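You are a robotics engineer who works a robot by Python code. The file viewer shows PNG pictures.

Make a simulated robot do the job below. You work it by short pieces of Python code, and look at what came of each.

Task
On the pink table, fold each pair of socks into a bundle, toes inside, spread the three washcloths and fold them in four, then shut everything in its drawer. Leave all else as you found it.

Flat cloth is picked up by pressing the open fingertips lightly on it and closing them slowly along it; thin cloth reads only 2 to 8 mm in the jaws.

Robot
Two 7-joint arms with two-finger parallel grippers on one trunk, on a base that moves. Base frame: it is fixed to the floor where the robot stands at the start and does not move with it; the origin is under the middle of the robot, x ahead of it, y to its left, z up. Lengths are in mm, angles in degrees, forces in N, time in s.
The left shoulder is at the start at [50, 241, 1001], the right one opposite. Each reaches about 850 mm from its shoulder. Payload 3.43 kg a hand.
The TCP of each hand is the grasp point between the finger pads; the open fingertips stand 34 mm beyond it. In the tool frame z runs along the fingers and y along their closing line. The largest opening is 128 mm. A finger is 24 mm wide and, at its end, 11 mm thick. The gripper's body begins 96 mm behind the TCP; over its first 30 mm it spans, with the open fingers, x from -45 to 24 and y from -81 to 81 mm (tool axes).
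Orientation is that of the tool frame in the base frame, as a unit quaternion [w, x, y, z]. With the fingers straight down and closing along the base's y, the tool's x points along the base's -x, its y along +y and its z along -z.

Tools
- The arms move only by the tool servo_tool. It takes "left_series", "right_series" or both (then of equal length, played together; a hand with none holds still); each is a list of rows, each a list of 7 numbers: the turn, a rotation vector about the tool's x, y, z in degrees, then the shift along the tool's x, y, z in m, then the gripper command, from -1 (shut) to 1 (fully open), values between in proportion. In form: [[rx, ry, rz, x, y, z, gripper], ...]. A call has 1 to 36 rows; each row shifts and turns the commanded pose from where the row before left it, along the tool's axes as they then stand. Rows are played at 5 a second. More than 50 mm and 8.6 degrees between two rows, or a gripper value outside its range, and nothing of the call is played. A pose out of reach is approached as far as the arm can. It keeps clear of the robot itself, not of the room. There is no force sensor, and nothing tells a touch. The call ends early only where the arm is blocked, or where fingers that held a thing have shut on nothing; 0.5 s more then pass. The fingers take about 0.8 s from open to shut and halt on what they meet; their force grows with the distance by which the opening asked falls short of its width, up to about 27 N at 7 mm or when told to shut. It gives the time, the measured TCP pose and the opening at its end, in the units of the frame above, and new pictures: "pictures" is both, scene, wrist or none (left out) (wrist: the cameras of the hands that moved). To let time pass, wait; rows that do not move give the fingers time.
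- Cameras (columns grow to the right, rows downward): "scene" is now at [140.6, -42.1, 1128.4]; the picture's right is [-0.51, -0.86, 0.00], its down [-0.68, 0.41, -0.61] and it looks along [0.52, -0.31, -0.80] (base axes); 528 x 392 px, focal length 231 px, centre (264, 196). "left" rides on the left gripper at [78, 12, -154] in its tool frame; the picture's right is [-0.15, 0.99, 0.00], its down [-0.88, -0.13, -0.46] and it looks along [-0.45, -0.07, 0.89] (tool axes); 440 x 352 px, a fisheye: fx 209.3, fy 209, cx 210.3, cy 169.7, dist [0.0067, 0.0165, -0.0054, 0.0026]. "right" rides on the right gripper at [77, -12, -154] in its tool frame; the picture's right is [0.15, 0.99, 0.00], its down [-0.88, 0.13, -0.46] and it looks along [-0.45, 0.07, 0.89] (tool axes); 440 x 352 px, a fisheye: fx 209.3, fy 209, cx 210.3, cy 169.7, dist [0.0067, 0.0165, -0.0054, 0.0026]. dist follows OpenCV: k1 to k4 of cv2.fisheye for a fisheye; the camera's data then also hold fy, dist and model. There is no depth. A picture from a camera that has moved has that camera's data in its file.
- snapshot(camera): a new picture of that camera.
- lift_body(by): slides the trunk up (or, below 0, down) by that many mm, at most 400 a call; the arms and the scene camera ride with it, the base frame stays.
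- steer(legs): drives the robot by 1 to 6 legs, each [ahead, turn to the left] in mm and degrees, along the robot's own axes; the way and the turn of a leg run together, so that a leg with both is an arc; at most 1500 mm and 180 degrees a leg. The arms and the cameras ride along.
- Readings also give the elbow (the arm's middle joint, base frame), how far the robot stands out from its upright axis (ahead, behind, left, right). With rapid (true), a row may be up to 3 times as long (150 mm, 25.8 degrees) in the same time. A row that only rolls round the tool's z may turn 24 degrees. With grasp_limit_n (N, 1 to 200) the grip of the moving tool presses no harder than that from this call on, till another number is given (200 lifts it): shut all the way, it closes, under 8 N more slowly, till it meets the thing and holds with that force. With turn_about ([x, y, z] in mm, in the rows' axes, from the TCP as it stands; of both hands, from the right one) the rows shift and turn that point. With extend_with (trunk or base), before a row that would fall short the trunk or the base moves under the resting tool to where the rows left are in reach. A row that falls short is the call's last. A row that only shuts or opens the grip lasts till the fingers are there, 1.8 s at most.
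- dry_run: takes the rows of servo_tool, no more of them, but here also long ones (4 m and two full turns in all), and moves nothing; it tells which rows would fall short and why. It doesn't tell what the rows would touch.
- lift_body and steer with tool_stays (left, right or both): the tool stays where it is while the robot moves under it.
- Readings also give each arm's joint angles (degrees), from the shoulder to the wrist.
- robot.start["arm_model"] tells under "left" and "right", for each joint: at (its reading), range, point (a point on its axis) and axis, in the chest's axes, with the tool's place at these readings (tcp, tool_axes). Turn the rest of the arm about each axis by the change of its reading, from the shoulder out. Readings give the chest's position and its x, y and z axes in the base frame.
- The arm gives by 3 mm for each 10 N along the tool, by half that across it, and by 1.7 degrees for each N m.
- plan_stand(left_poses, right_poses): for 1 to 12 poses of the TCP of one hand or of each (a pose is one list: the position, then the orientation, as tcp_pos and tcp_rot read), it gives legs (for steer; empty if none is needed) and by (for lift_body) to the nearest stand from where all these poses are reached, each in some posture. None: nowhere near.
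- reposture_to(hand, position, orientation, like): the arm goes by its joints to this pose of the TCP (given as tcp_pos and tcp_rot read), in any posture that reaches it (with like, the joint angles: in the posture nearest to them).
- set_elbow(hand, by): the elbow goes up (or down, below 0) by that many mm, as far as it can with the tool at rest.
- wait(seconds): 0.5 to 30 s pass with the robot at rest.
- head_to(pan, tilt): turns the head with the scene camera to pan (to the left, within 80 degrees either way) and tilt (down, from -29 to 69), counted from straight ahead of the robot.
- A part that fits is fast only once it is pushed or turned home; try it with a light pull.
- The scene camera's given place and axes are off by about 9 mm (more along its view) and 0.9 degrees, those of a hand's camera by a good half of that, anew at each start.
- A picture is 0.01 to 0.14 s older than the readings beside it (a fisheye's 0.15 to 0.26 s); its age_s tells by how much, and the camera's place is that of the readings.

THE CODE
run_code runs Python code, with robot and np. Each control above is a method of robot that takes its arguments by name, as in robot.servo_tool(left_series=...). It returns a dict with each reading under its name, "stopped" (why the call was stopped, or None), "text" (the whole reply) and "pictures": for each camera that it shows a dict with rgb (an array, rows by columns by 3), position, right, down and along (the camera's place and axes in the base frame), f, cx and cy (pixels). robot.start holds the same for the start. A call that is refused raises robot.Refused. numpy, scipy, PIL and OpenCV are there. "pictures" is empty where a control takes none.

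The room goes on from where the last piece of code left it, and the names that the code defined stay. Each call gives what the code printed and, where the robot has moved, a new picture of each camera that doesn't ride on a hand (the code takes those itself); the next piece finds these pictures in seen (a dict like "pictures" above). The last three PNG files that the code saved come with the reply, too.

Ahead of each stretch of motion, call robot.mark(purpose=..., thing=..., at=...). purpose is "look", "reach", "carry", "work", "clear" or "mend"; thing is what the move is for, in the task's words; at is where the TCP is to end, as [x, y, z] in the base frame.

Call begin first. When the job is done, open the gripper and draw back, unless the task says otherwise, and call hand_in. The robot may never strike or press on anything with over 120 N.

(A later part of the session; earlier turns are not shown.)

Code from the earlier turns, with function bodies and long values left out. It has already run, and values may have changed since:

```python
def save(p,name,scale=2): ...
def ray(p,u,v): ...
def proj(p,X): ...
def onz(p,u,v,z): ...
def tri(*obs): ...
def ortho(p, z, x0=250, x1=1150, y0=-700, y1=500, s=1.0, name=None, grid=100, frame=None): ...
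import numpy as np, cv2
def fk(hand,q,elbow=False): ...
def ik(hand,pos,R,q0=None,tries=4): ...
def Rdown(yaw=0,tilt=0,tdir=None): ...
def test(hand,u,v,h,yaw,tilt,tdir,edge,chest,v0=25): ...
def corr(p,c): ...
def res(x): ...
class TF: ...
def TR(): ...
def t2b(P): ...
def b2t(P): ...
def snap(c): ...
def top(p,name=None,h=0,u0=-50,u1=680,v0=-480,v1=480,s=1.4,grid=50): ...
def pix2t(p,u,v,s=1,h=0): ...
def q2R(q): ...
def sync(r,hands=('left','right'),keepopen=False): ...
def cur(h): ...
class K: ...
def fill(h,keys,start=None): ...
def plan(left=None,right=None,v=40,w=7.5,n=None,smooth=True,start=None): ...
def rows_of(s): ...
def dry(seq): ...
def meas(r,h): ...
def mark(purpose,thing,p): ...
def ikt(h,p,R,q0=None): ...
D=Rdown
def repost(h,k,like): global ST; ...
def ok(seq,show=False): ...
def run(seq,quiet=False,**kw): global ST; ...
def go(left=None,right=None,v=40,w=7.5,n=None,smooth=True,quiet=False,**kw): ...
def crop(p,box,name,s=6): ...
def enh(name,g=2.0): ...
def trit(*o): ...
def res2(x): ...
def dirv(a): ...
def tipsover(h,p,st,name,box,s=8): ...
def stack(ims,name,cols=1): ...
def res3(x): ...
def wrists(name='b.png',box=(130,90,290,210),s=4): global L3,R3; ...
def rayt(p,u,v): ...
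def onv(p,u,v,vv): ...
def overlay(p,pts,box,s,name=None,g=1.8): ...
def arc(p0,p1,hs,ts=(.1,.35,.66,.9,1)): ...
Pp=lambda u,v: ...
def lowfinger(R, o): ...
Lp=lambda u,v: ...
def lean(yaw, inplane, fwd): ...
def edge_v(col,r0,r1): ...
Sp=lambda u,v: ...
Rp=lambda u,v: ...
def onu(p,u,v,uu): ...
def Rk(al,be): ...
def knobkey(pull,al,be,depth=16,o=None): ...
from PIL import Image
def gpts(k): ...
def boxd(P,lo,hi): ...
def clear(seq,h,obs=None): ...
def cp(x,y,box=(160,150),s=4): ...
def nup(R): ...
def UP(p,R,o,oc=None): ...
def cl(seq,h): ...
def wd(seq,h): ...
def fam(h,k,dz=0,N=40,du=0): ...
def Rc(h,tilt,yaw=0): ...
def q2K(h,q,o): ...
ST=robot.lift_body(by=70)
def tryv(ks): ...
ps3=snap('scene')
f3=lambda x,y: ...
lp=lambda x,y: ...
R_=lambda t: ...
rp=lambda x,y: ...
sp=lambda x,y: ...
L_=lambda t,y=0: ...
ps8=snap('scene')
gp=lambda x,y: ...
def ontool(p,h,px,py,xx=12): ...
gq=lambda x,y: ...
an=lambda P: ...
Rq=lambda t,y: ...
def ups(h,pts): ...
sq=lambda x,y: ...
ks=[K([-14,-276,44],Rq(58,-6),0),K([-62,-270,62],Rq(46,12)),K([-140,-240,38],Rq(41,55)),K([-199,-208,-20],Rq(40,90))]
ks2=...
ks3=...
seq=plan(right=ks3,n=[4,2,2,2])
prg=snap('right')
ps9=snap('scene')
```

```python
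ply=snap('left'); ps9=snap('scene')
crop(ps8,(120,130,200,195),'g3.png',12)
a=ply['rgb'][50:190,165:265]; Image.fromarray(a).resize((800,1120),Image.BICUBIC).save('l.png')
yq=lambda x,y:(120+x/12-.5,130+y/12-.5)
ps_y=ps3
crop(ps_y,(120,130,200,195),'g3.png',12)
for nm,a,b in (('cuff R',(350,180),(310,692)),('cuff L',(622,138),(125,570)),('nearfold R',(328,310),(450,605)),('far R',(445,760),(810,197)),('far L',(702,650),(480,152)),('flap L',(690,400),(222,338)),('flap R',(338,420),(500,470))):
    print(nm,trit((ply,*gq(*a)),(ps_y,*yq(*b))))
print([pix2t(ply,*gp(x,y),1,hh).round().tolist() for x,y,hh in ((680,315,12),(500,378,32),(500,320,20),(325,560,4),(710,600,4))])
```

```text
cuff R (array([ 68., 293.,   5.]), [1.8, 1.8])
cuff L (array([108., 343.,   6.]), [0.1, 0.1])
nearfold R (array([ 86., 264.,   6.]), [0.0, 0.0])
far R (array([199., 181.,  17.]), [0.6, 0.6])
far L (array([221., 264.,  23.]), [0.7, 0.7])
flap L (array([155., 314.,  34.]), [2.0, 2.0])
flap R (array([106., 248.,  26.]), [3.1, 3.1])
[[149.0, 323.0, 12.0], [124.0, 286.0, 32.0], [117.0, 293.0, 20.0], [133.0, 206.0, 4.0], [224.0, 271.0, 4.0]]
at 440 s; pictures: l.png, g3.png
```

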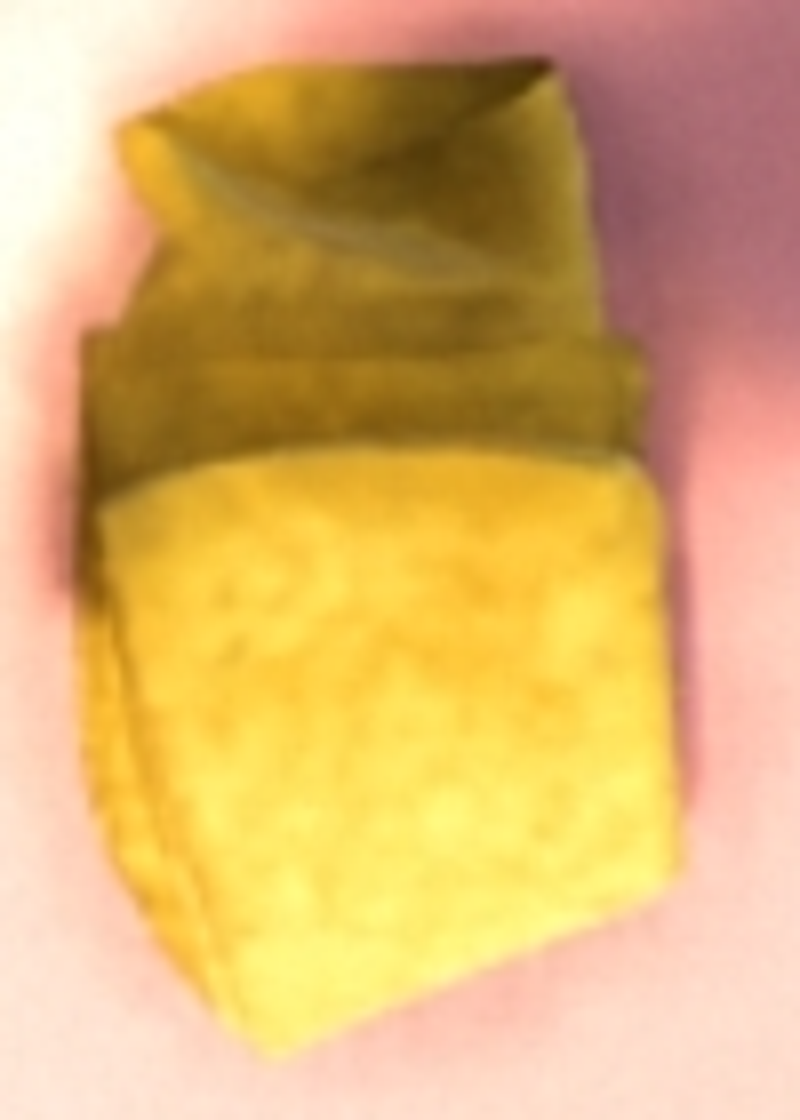

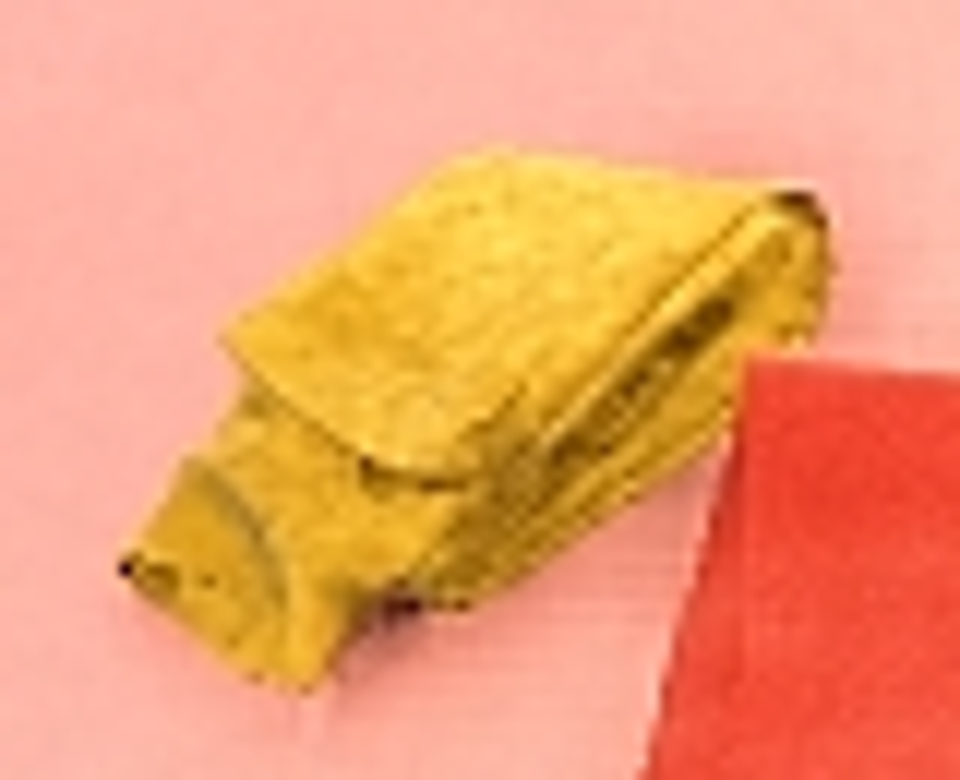

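```python
yc=[149.3,265.1]
ka=[UP([*yc,62],L_(2,-47),126),UP([*yc,24],L_(2,-47),126)]
kb=ups('left',[([*yc,17],2,-47,126,0),([105,262,17],3,-15,126,5),([66,260,16.8],22,-2,126,4),([36,260,16.6],45,0,108,4),([4,260,16.6],68,0,90,4)])
kc=ups('left',[([4,260,16.6],68,0,90,0),([4,260,17],74,-8,70,2),([4,260,19],70,-8,20,6)])
kd=[K([-14,258,46],L_(58,-8),0),K([-60,200,78],L_(46,-25)),K([-140,60,72],L_(41,-60)),K([-190,-90,20],L_(38,-80)),K([-195,-158,-22],L_(38,-82)),K([-195,-160,-62],L_(38,-84)),K([-196,-128,-84],L_(35,-86)),K([-196,-100,-110],L_(32,-88)),K([-196,-92,-120],L_(28,-90)),K([-196,-55,-105],L_(20,-90),56),K([-196,-40,-20],L_(20,-90),56)]
s1=plan(left=ka+kb+kc,smooth=False); print(ok(s1,True),cl(s1,'left'))
s2=plan(left=ka+kb[::4]+kc[-1:]+kd); print(ok(s2,True),cl(s2,'left'),min(wd(s2,'left')))
for k in kd[3:]: print(ikt('left',k.p,k.R,[60,10,-110,100,40,-60,100]))
```

```text
dry 40 rows: every row is in reach
True {'top': (1.0, 40), 'panel': (77.0, 32), 'lw': (77.0, 31), 'rw': (578.0, 0), 'floor': (124.0, 32)}
dry 62 rows: every row is in reach
True {'top': (1.0, 34), 'panel': (6.0, 55), 'lw': (66.0, 59), 'rw': (200.0, 53), 'floor': (14.0, 58)} 248
(0.0, [104, -6, -144, 118, -4, -27, 24])
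(0.0, [97, -18, -144, 103, -1, -23, 25])
(0.0, [87, -15, -144, 96, 0, -21, 14])
(0.0, [84, -10, -144, 96, 7, -19, 1])
(0.0, [80, -6, -144, 94, 15, -17, -14])
(0.0, [80, -8, -144, 92, 31, -17, -30])
(0.0, [87, -8, -144, 98, 50, -22, -44])
(0.0, [106, -9, -144, 112, 51, -17, -33])
at 440 s; pictures: scene
```

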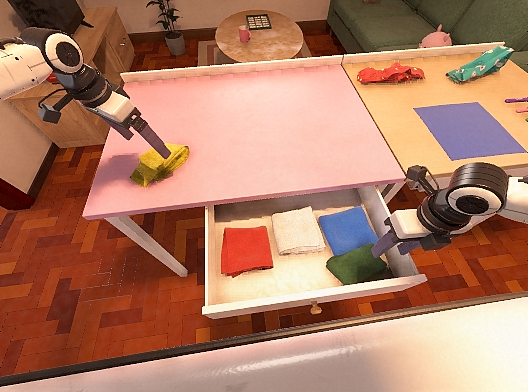

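```python
mark('reach','yellow sock bundle',[149,265,17])
r=go(left=[UP([*yc,58],L_(2,-47),126),UP([*yc,23],L_(2,-47),126)],v=[40,14],w=8)
hy=23
for hh in (19,16):
    e=meas(r,'left')-cur('left').p
    if e[2]>0.9: break
    r=go(left=[UP([*yc,hh],L_(2,-47),126)]); hy=hh
ply=snap('left'); crop(ply,(110,30,330,220),'l.png',5)
```

```text
left t 443.8 tip [107.7 310.9  21.5] err [ 1.4 -0.2  0.7] rot err 0.1 open 128.0 q [78, 32, -94, 55, 88, -74, -114]
left t 444.4 tip [107.7 310.7  17.4] err [ 1.4 -0.5  0.6] rot err 0.2 open 128.0 q [78, 32, -94, 55, 88, -74, -114]
left t 445.1 tip [108.  310.4  14.6] err [ 1.7 -0.7  0.8] rot err 0.2 open 128.0 q [77, 32, -94, 54, 88, -73, -114]
at 445 s; pictures: scene, l.png
```

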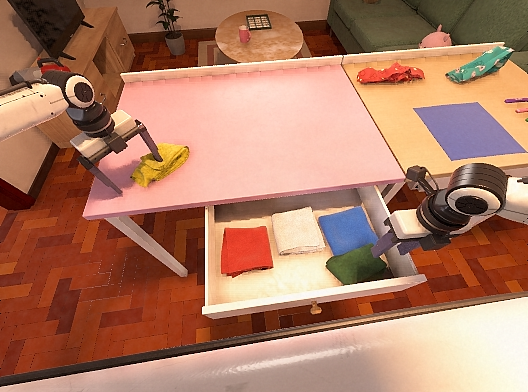

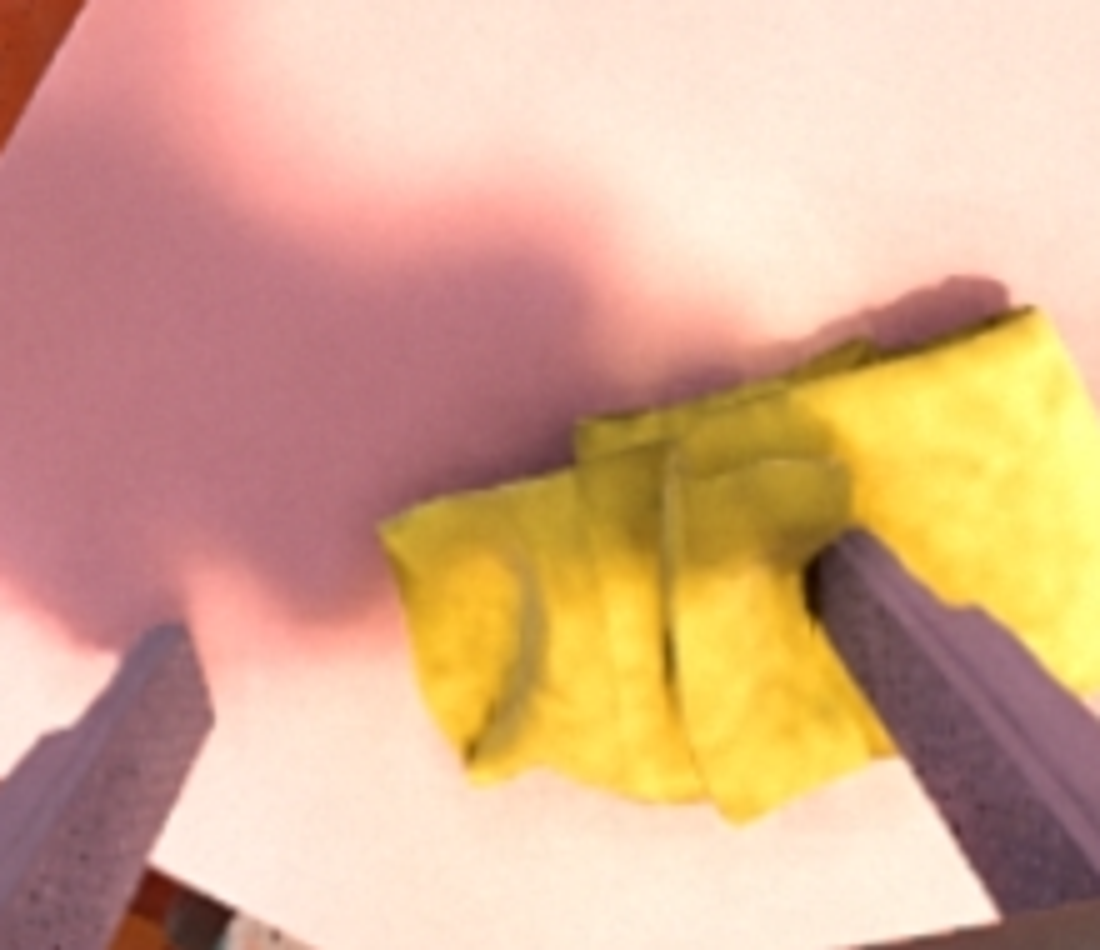

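```python
r=go(left=[UP([*yc,13],L_(2,-47),126)]); e=meas(r,'left')-cur('left').p
hy=13 if e[2]<2.6 else 14
mark('carry','yellow sock bundle',[-10,260,-25])
r=go(left=ups('left',[([*yc,13],2,-47,126,0),([104,262,hy],2,-14,126,6)]),smooth=False)
ply=snap('left'); crop(ply,(110,30,330,220),'l.png',5)
ps9=snap('scene'); crop(ps9,(90,125,200,215),'s.png',9)
```

```text
left t 446.7 tip [108.  310.8  12.9] err [ 1.7 -0.3  2.1] rot err 0.5 open 128.0 q [77, 32, -93, 54, 88, -73, -115]
left t 448.5 tip [ 45.8 276.8  12.6] err [ 2.9 -0.4  1.8] rot err 0.6 open 128.0 q [78, 40, -97, 80, 82, -72, -64]
at 449 s; pictures: scene, l.png, s.png
```

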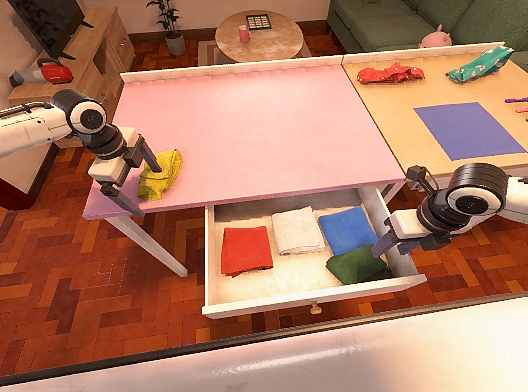

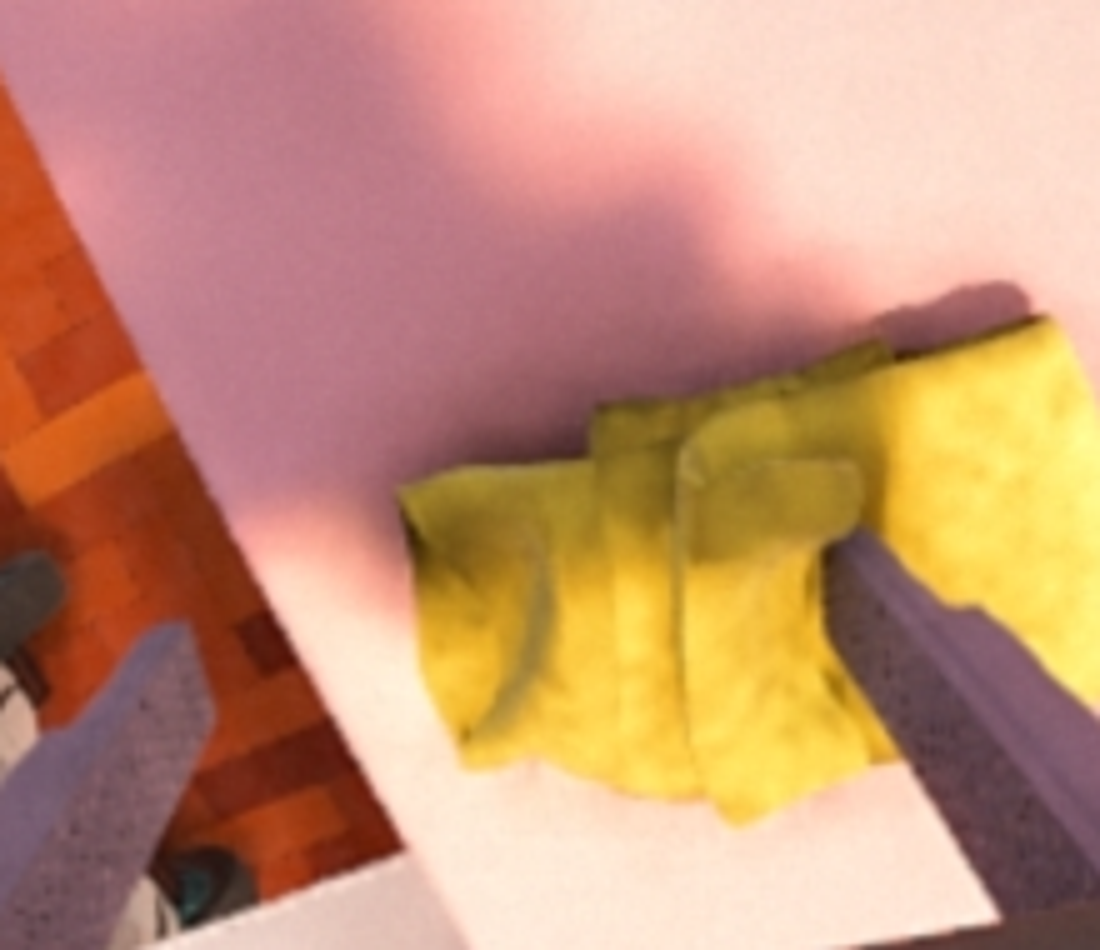

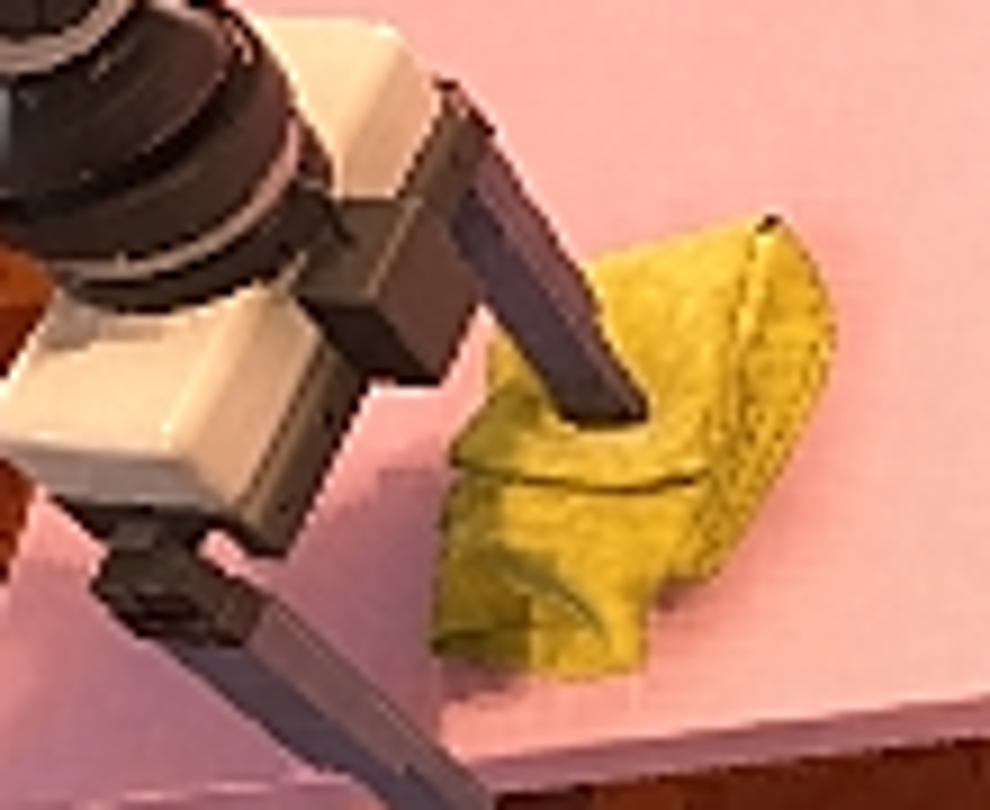

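```python
r=go(left=ups('left',[([104,262,13],2,-14,126,0),([66,260,13],22,-2,126,4),([36,260,12.6],45,0,108,4),([3,260,12.4],68,0,90,4)]),smooth=False)
ply=snap('left'); crop(ply,(90,30,310,220),'l.png',5)
ps9=snap('scene'); crop(ps9,(90,150,200,250),'s.png',9)
```

```text
left t 454.3 tip [-12.2 259.6 -27.3] err [ 1.7 -0.4  2. ] rot err 0.8 open 90.8 q [38, 51, -104, 107, -45, -70, 30]
at 455 s; pictures: scene, l.png, s.png
```

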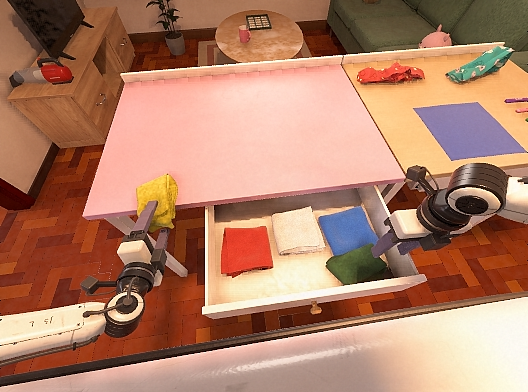

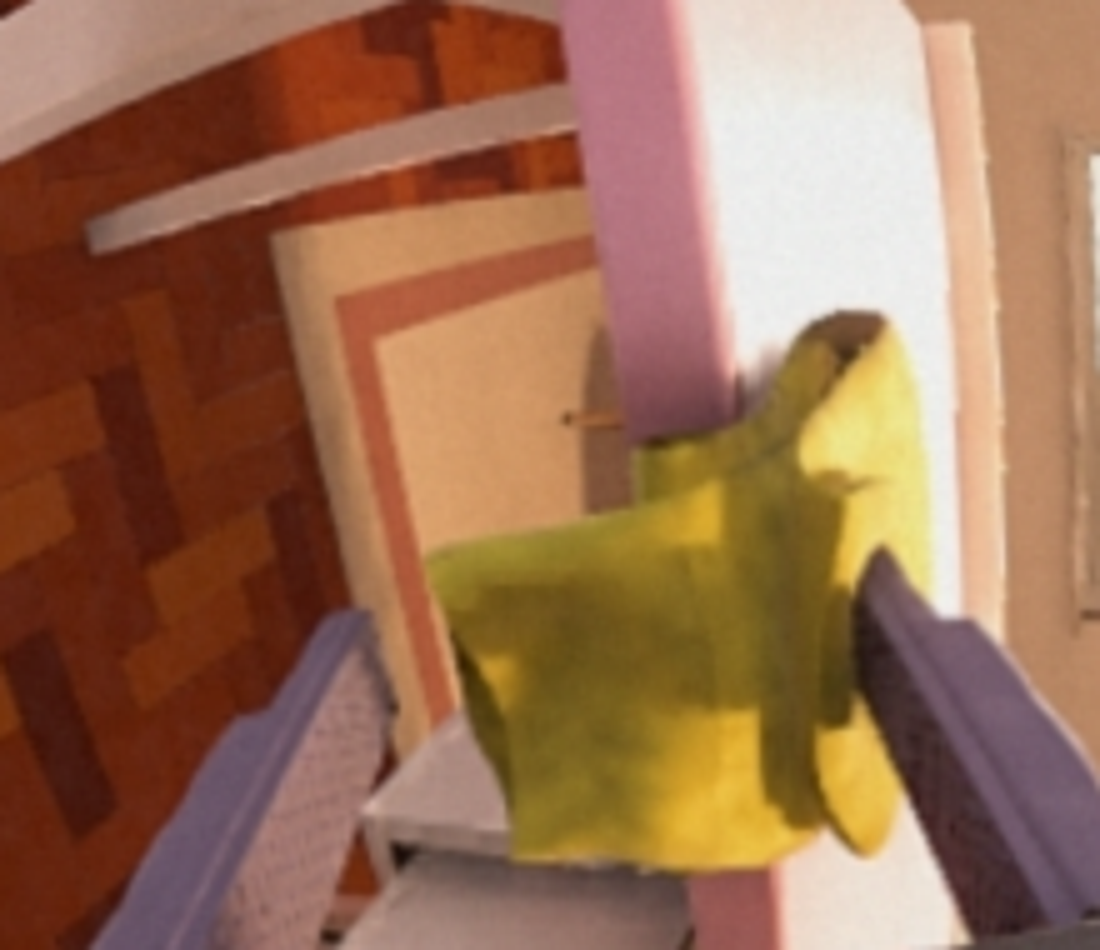

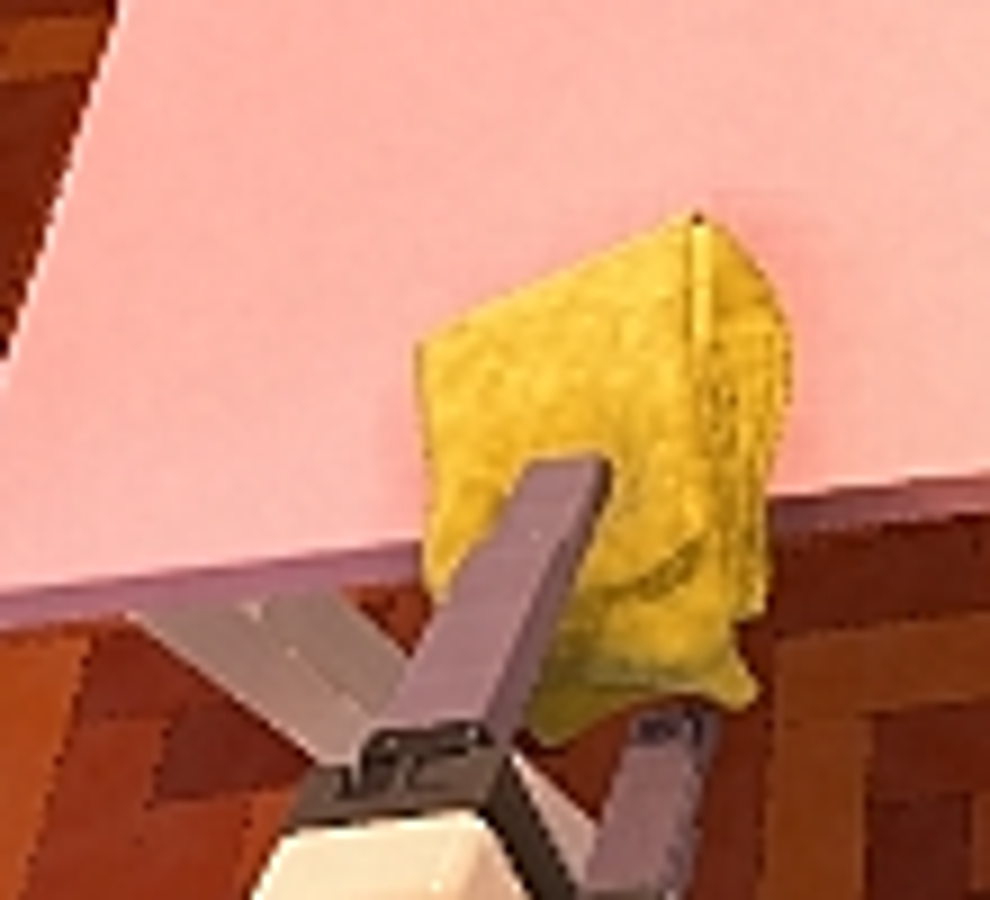

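```python
ks=ups('left',[([3,260,12.4],68,0,90,0),([3,260,12.6],77,0,78,2),([3,260,13.5],75,0,40,5),([3,260,15],70,0,22,3)])
ks+=[UP([3,260,16.5],L_(70,0),16,0),UP([2.5,260,17.5],L_(70,0),16,0)]
r=go(left=ks,smooth=False)
ply=snap('left'); crop(ply,(90,30,310,220),'l.png',5)
ps9=snap('scene'); crop(ps9,(90,150,200,250),'s.png',9)
```

```text
left t 458.6 tip [  1.3 259.3  10.8] err [ 1.5 -0.7  0.8] rot err 0.2 open 13.3 q [40, 54, -101, 113, -43, -70, 26]
at 459 s; pictures: scene, l.png, s.png
```

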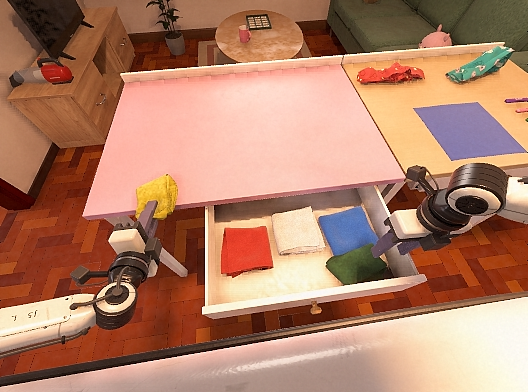

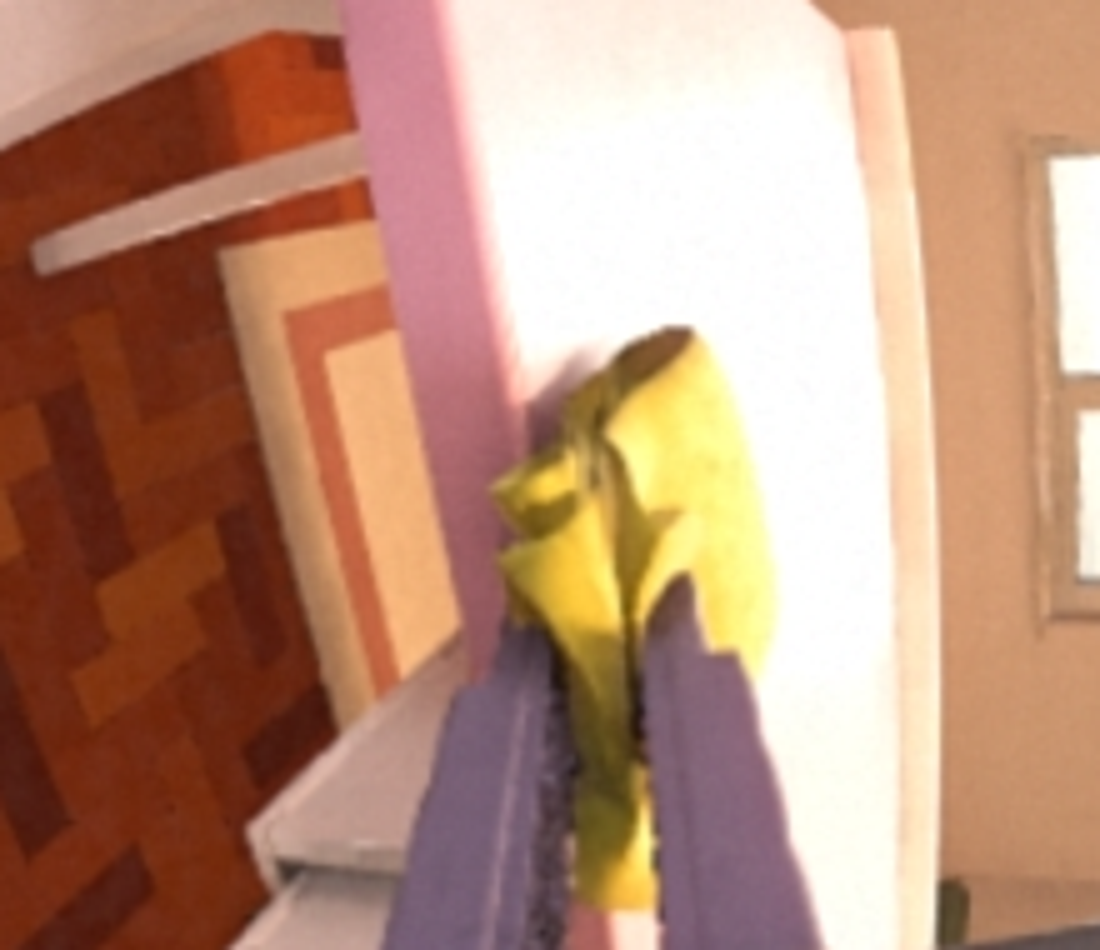

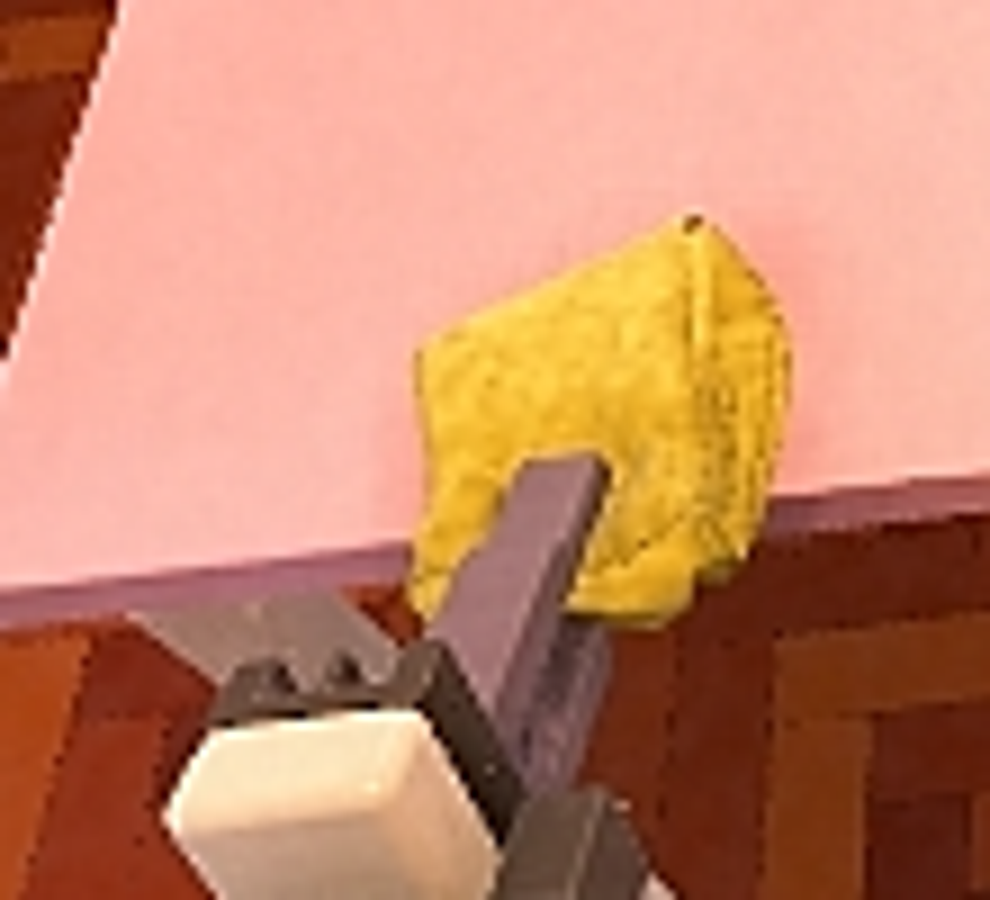

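```python
kd=[K([-4,250,48],L_(58,-5),0),K([-35,165,88],L_(46,-25)),K([-115,30,74],L_(41,-58)),K([-182,-100,22],L_(38,-82)),K([-193,-152,-24],L_(38,-88))]
ke=[K([-193,-155,-64],L_(38,-89)),K([-193,-126,-86],L_(35,-90)),K([-193,-100,-110],L_(30,-90)),K([-193,-92,-120],L_(26,-90))]
kf=[K([-193,-66,-107],L_(16,-90),54),K([-193,-46,-102],L_(12,-90),54),K([-190,-30,-20],L_(14,-85),54)]
s2=plan(left=kd+ke+kf,v=28); print(ok(s2,True),cl(s2,'left'),min(wd(s2,'left')))
if ok(s2):
    mark('carry','yellow sock bundle',[-193,-92,-120])
    r=go(left=kd,v=28)
    ply=snap('left'); crop(ply,(90,30,310,220),'l.png',5)
    ps9=snap('scene'); crop(ps9,(250,210,370,310),'s.png',8)
```

```text
dry 34 rows: every row is in reach
True {'top': (4.0, 0), 'panel': (15.0, 26), 'lw': (78.0, 0), 'rw': (206.0, 23), 'floor': (15.0, 28)} 269
left t 463.4 tip [-191.9 -152.3  -24.1] err [ 1.1 -0.3 -0.1] rot err 0.2 open 12.7 q [73, 6, -119, 101, 44, -30, -58]
at 464 s; pictures: scene, l.png, s.png
```

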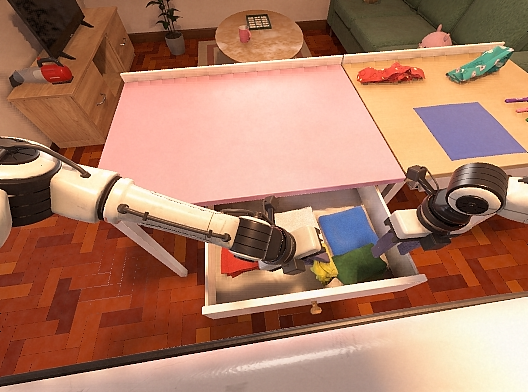

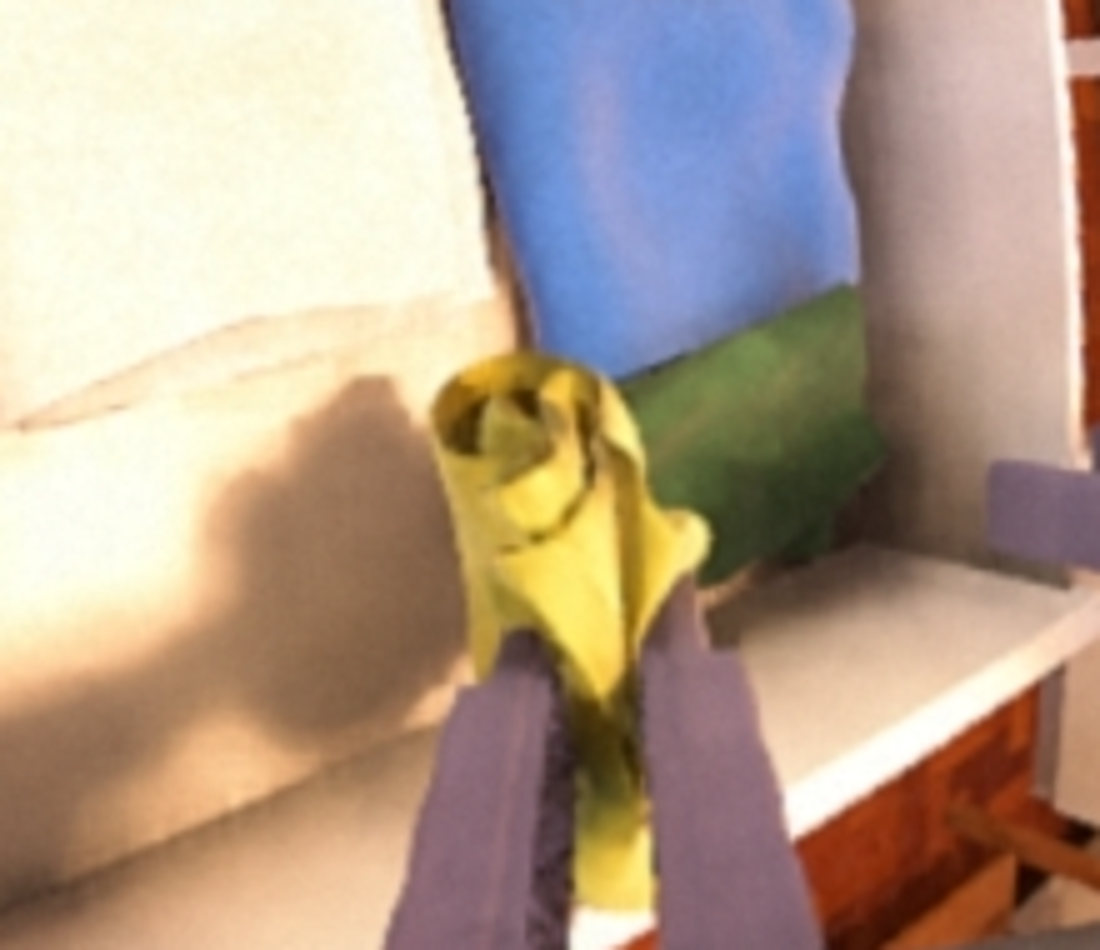

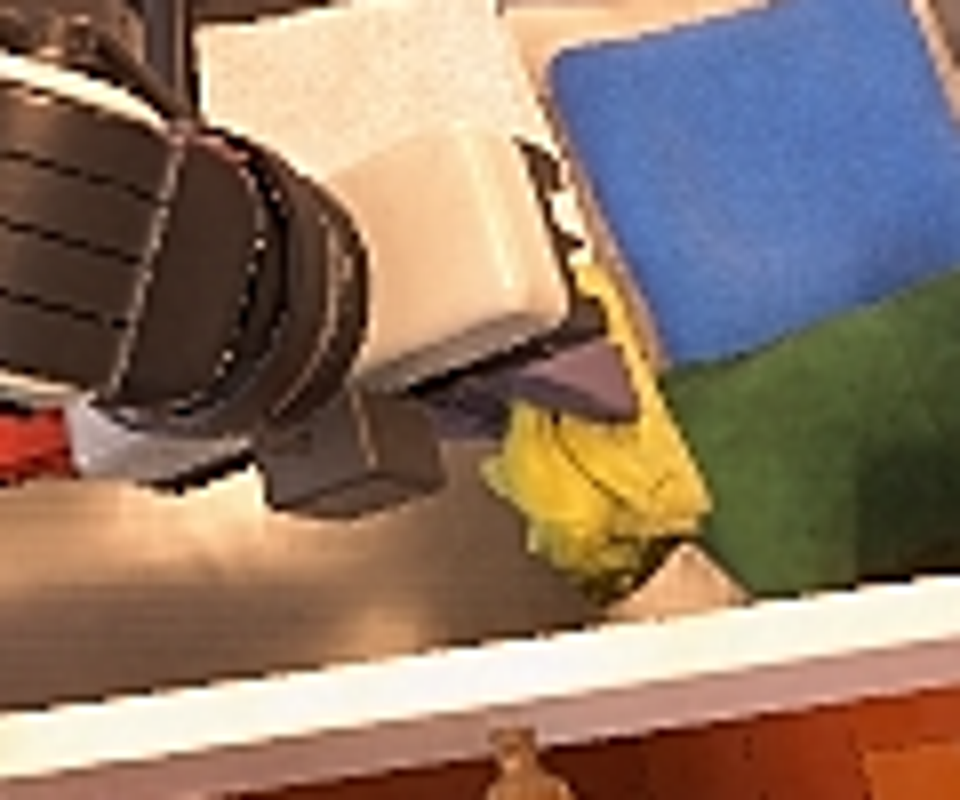

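```python
pr_=snap('right'); crop(pr_,(40,60,260,260),'r0.png',4)
r=go(left=ke,v=18)
ply=snap('left'); crop(ply,(90,30,310,220),'l.png',5)
pr_=snap('right'); crop(pr_,(20,60,240,260),'r.png',4)
```

```text
left t 469.8 tip [-191.3  -92.1 -119.6] err [ 1.7 -0.1  0.4] rot err 0.1 open 12.7 q [70, 2, -129, 91, 51, -29, -66]
at 470 s; pictures: scene, r0.png, l.png, r.png
```

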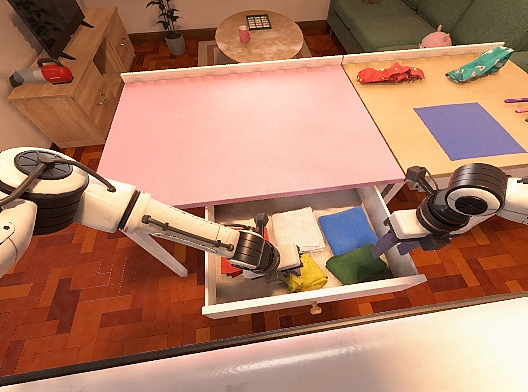

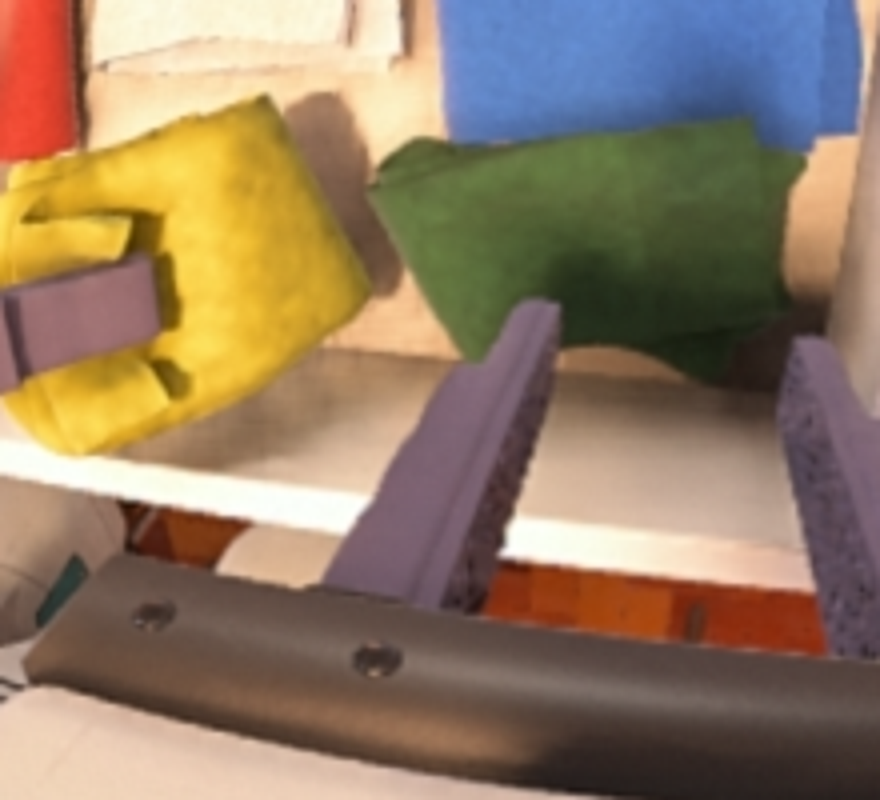

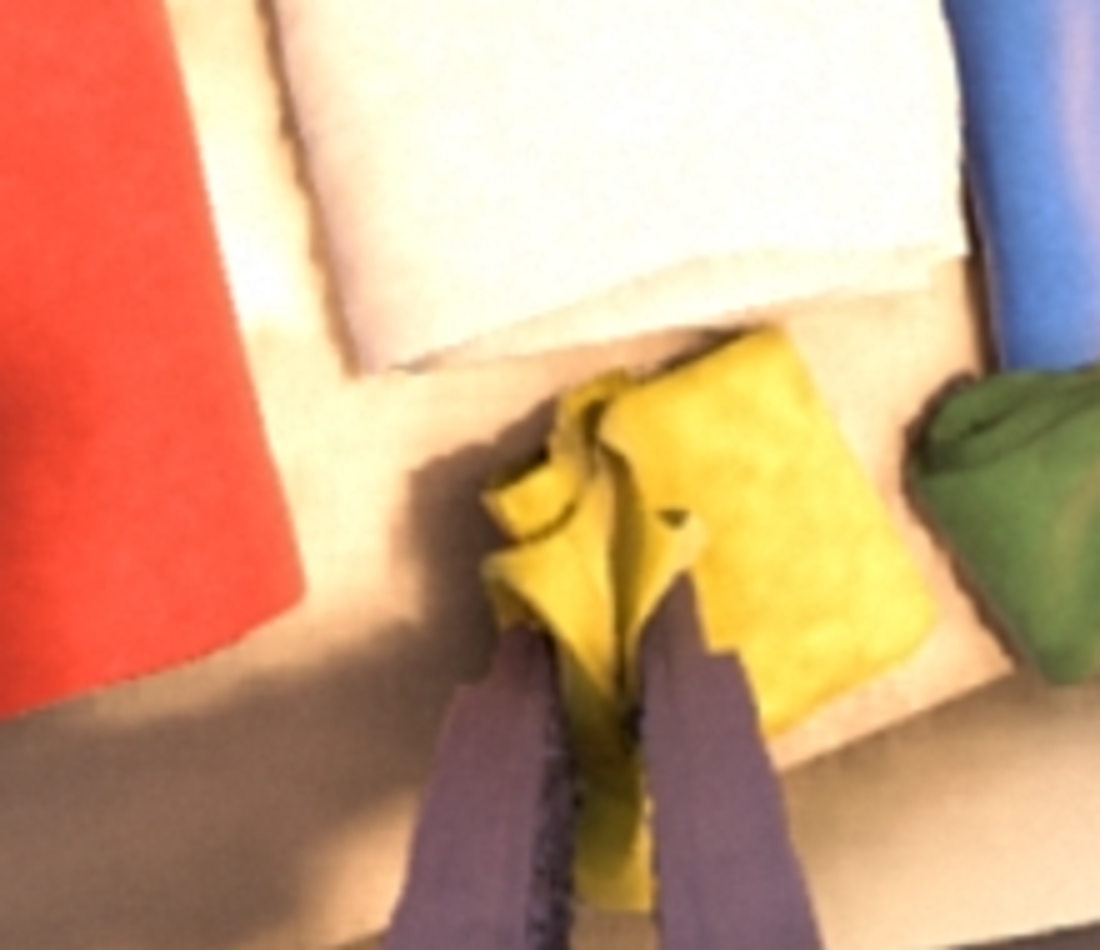

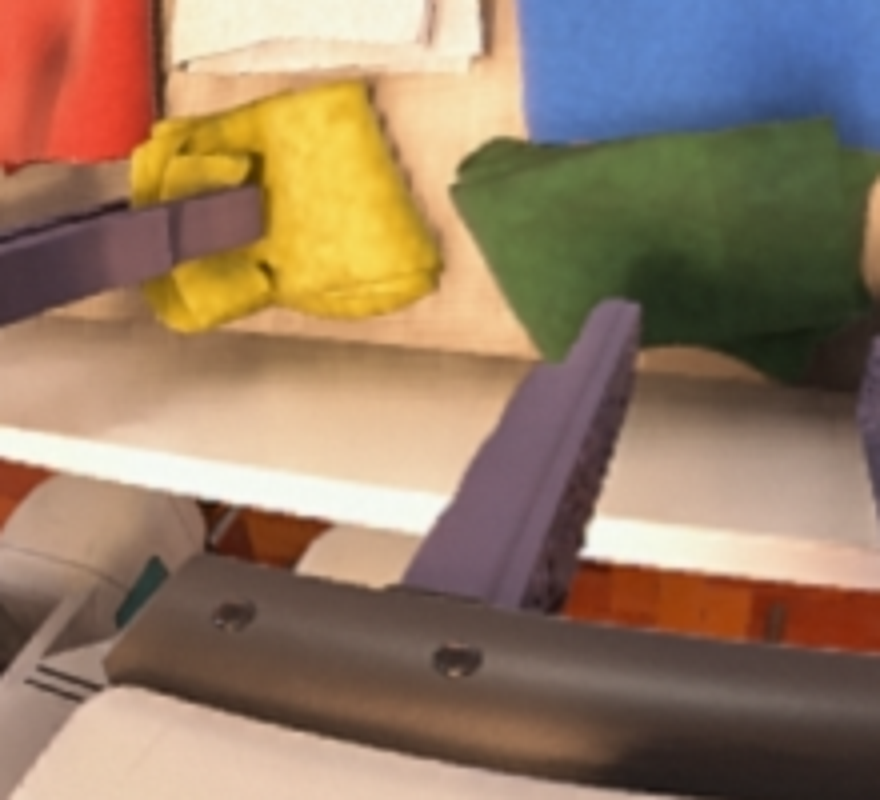

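```python
mark('clear','yellow sock bundle',[-190,-30,-20])
r=go(left=[K([-193,-68,-108],L_(16,-90),54),K([-193,-54,-98],L_(12,-90),54),K([-190,-30,-20],L_(14,-85),54)],n=[4,2,3])
ply=snap('left'); crop(ply,(90,30,310,220),'l.png',5)
pr_=snap('right'); crop(pr_,(20,60,240,260),'r.png',4)
```

```text
left t 472.8 tip [-188.8  -30.3  -19.8] err [ 1.2 -0.3  0.2] rot err 0.3 open 53.9 q [86, 7, -122, 111, 66, -49, -63]
at 473 s; pictures: scene, l.png, r.png
```

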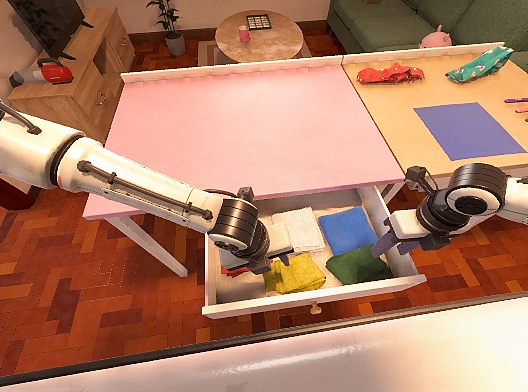

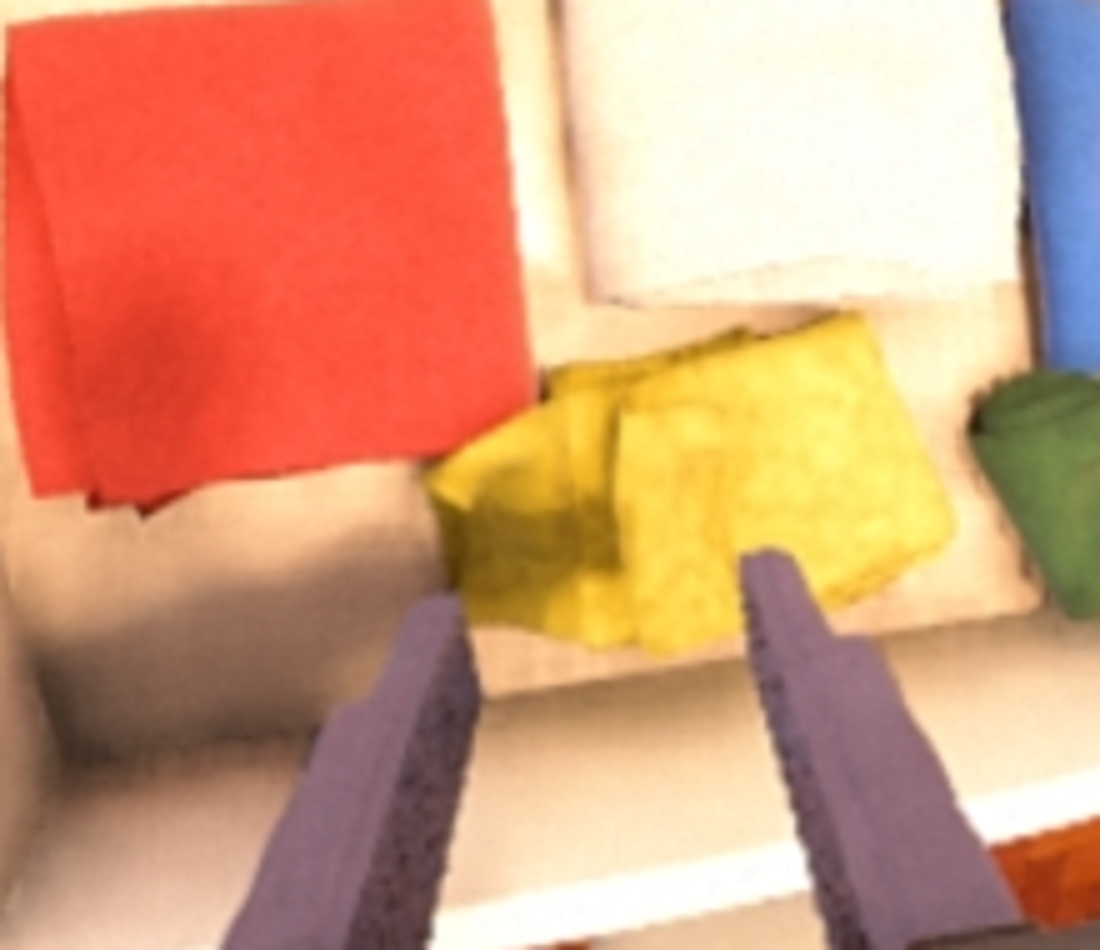

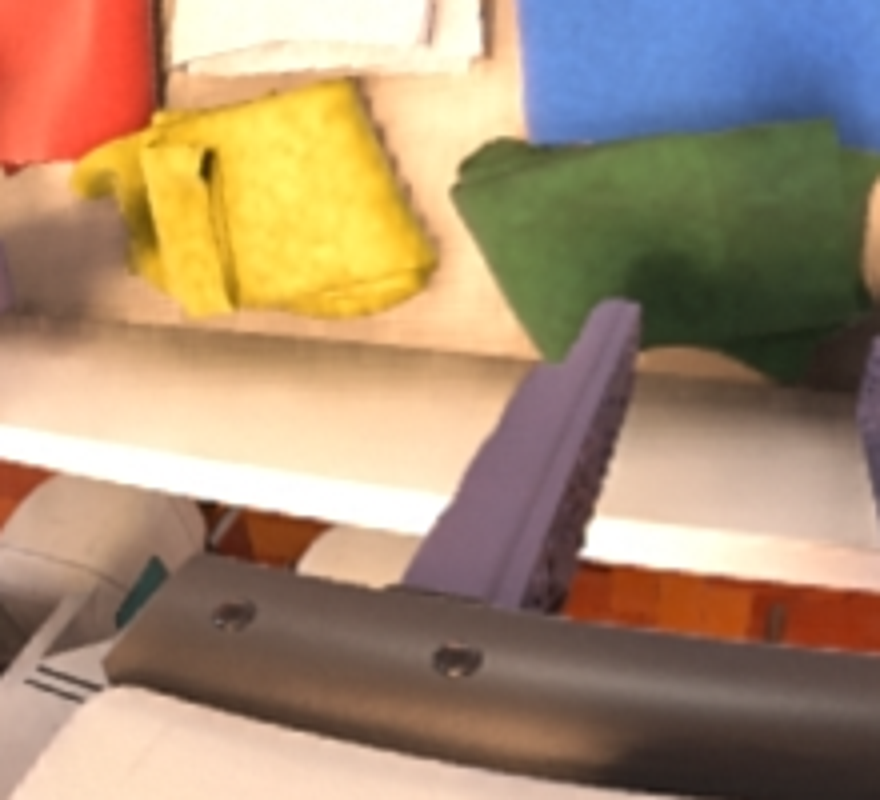

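```python
lq=lambda x,y:(90+x/5,30+y/5)
Y=np.array([pix2t(ply,*lq(x,y),1,hh) for x,y,hh in ((423,478,-128),(460,620,-134),(550,372,-128),(858,312,-118),(955,530,-122),(830,605,-134),(660,658,-112))])
G=np.array([pix2t(prg,*gp(x,y),1,hh) for x,y,hh in ((108,388,-120),(180,325,-134),(588,300,-116),(658,350,-130),(640,540,-130),(540,632,-130),(225,600,-120))])
from scipy.spatial.distance import pdist
for P in (Y,G): print(P.round().tolist(),'diam',pdist(P[:,:2]).max().round(),'ext',np.ptp(P[:,:2],axis=0).round())
print(cur('right').p,ST['right_joint angles'])
```

```text
[[-177.0, -3.0, -128.0], [-224.0, -9.0, -134.0], [-151.0, -42.0, -128.0], [-138.0, -135.0, -118.0], [-213.0, -174.0, -122.0], [-238.0, -133.0, -134.0], [-238.0, -66.0, -112.0]] diam 175.0 ext [100. 171.]
[[-181.0, -189.0, -120.0], [-163.0, -207.0, -134.0], [-143.0, -328.0, -116.0], [-156.0, -351.0, -130.0], [-216.0, -355.0, -130.0], [-250.0, -328.0, -130.0], [-247.0, -228.0, -120.0]] diam 169.0 ext [107. 166.]
[-196. -312.  -15.] [12.1, 77.1, -43.4, 126.5, 62.0, -72.8, -131.0]
at 473 s; pictures: none, as the robot has not moved
```

```python
Rp=lambda t,y=178:D(y,t,0)
kr=[K([-240,-295,2],Rp(0),25),K([-292,-275,-4],Rp(0),0),K([-298,-265,-45],Rp(2),0),K([-292,-260,-78],Rp(5),0)]
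kl=[K([-180,40,40],L_(12,-70),70),K([-170,150,85],L_(8,-45),90),K([-160,260,105],L_(4,-20),100),K([-160,320,110],L_(0,-5),100)]
kp=[K([-270,-260,-80],Rp(9),0),K([-170,-260,-82],Rp(26),0),K([-60,-260,-86],Rp(45),0),K([10,-260,-88],Rp(54),0),K([36,-260,-88],Rp(54),0)]
s1=plan(left=kl,right=kr,v=35); print(ok(s1,True),cl(s1,'right'),cl(s1,'left'),min(wd(s1,'right')),min(wd(s1,'left')))
s2=plan(right=kr+kp,v=30); print(ok(s2,True),cl(s2,'right')['top'],min(wd(s2,'right')))
```

```text
dry 14 rows: right hand would fall short: row 6, 7 (row 6: joint 4 at its end (1 is at the shoulder); short by 4.0 mm and 0.0 degrees; another posture of the arm reaches the last pose; with extend_with the robot looks for a place from which the rows are in reach)
False {'top': (175.0, 0), 'panel': (7.0, 14), 'lw': (321.0, 14), 'rw': (25.0, 0), 'floor': (67.0, 14)} {'top': (147.0, 11), 'panel': (48.0, 0), 'lw': (76.0, 3), 'rw': (303.0, 0), 'floor': (111.0, 0)} 221 259
dry 21 rows: right hand would fall short: row 4 (row 4: joint 4 at its end (1 is at the shoulder); short by 11.0 mm and 0.0 degrees; another posture of the arm reaches the last pose; with extend_with the robot looks for a place from which the rows are in reach)
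False (17.0, 21) 221
at 473 s; pictures: scene
```

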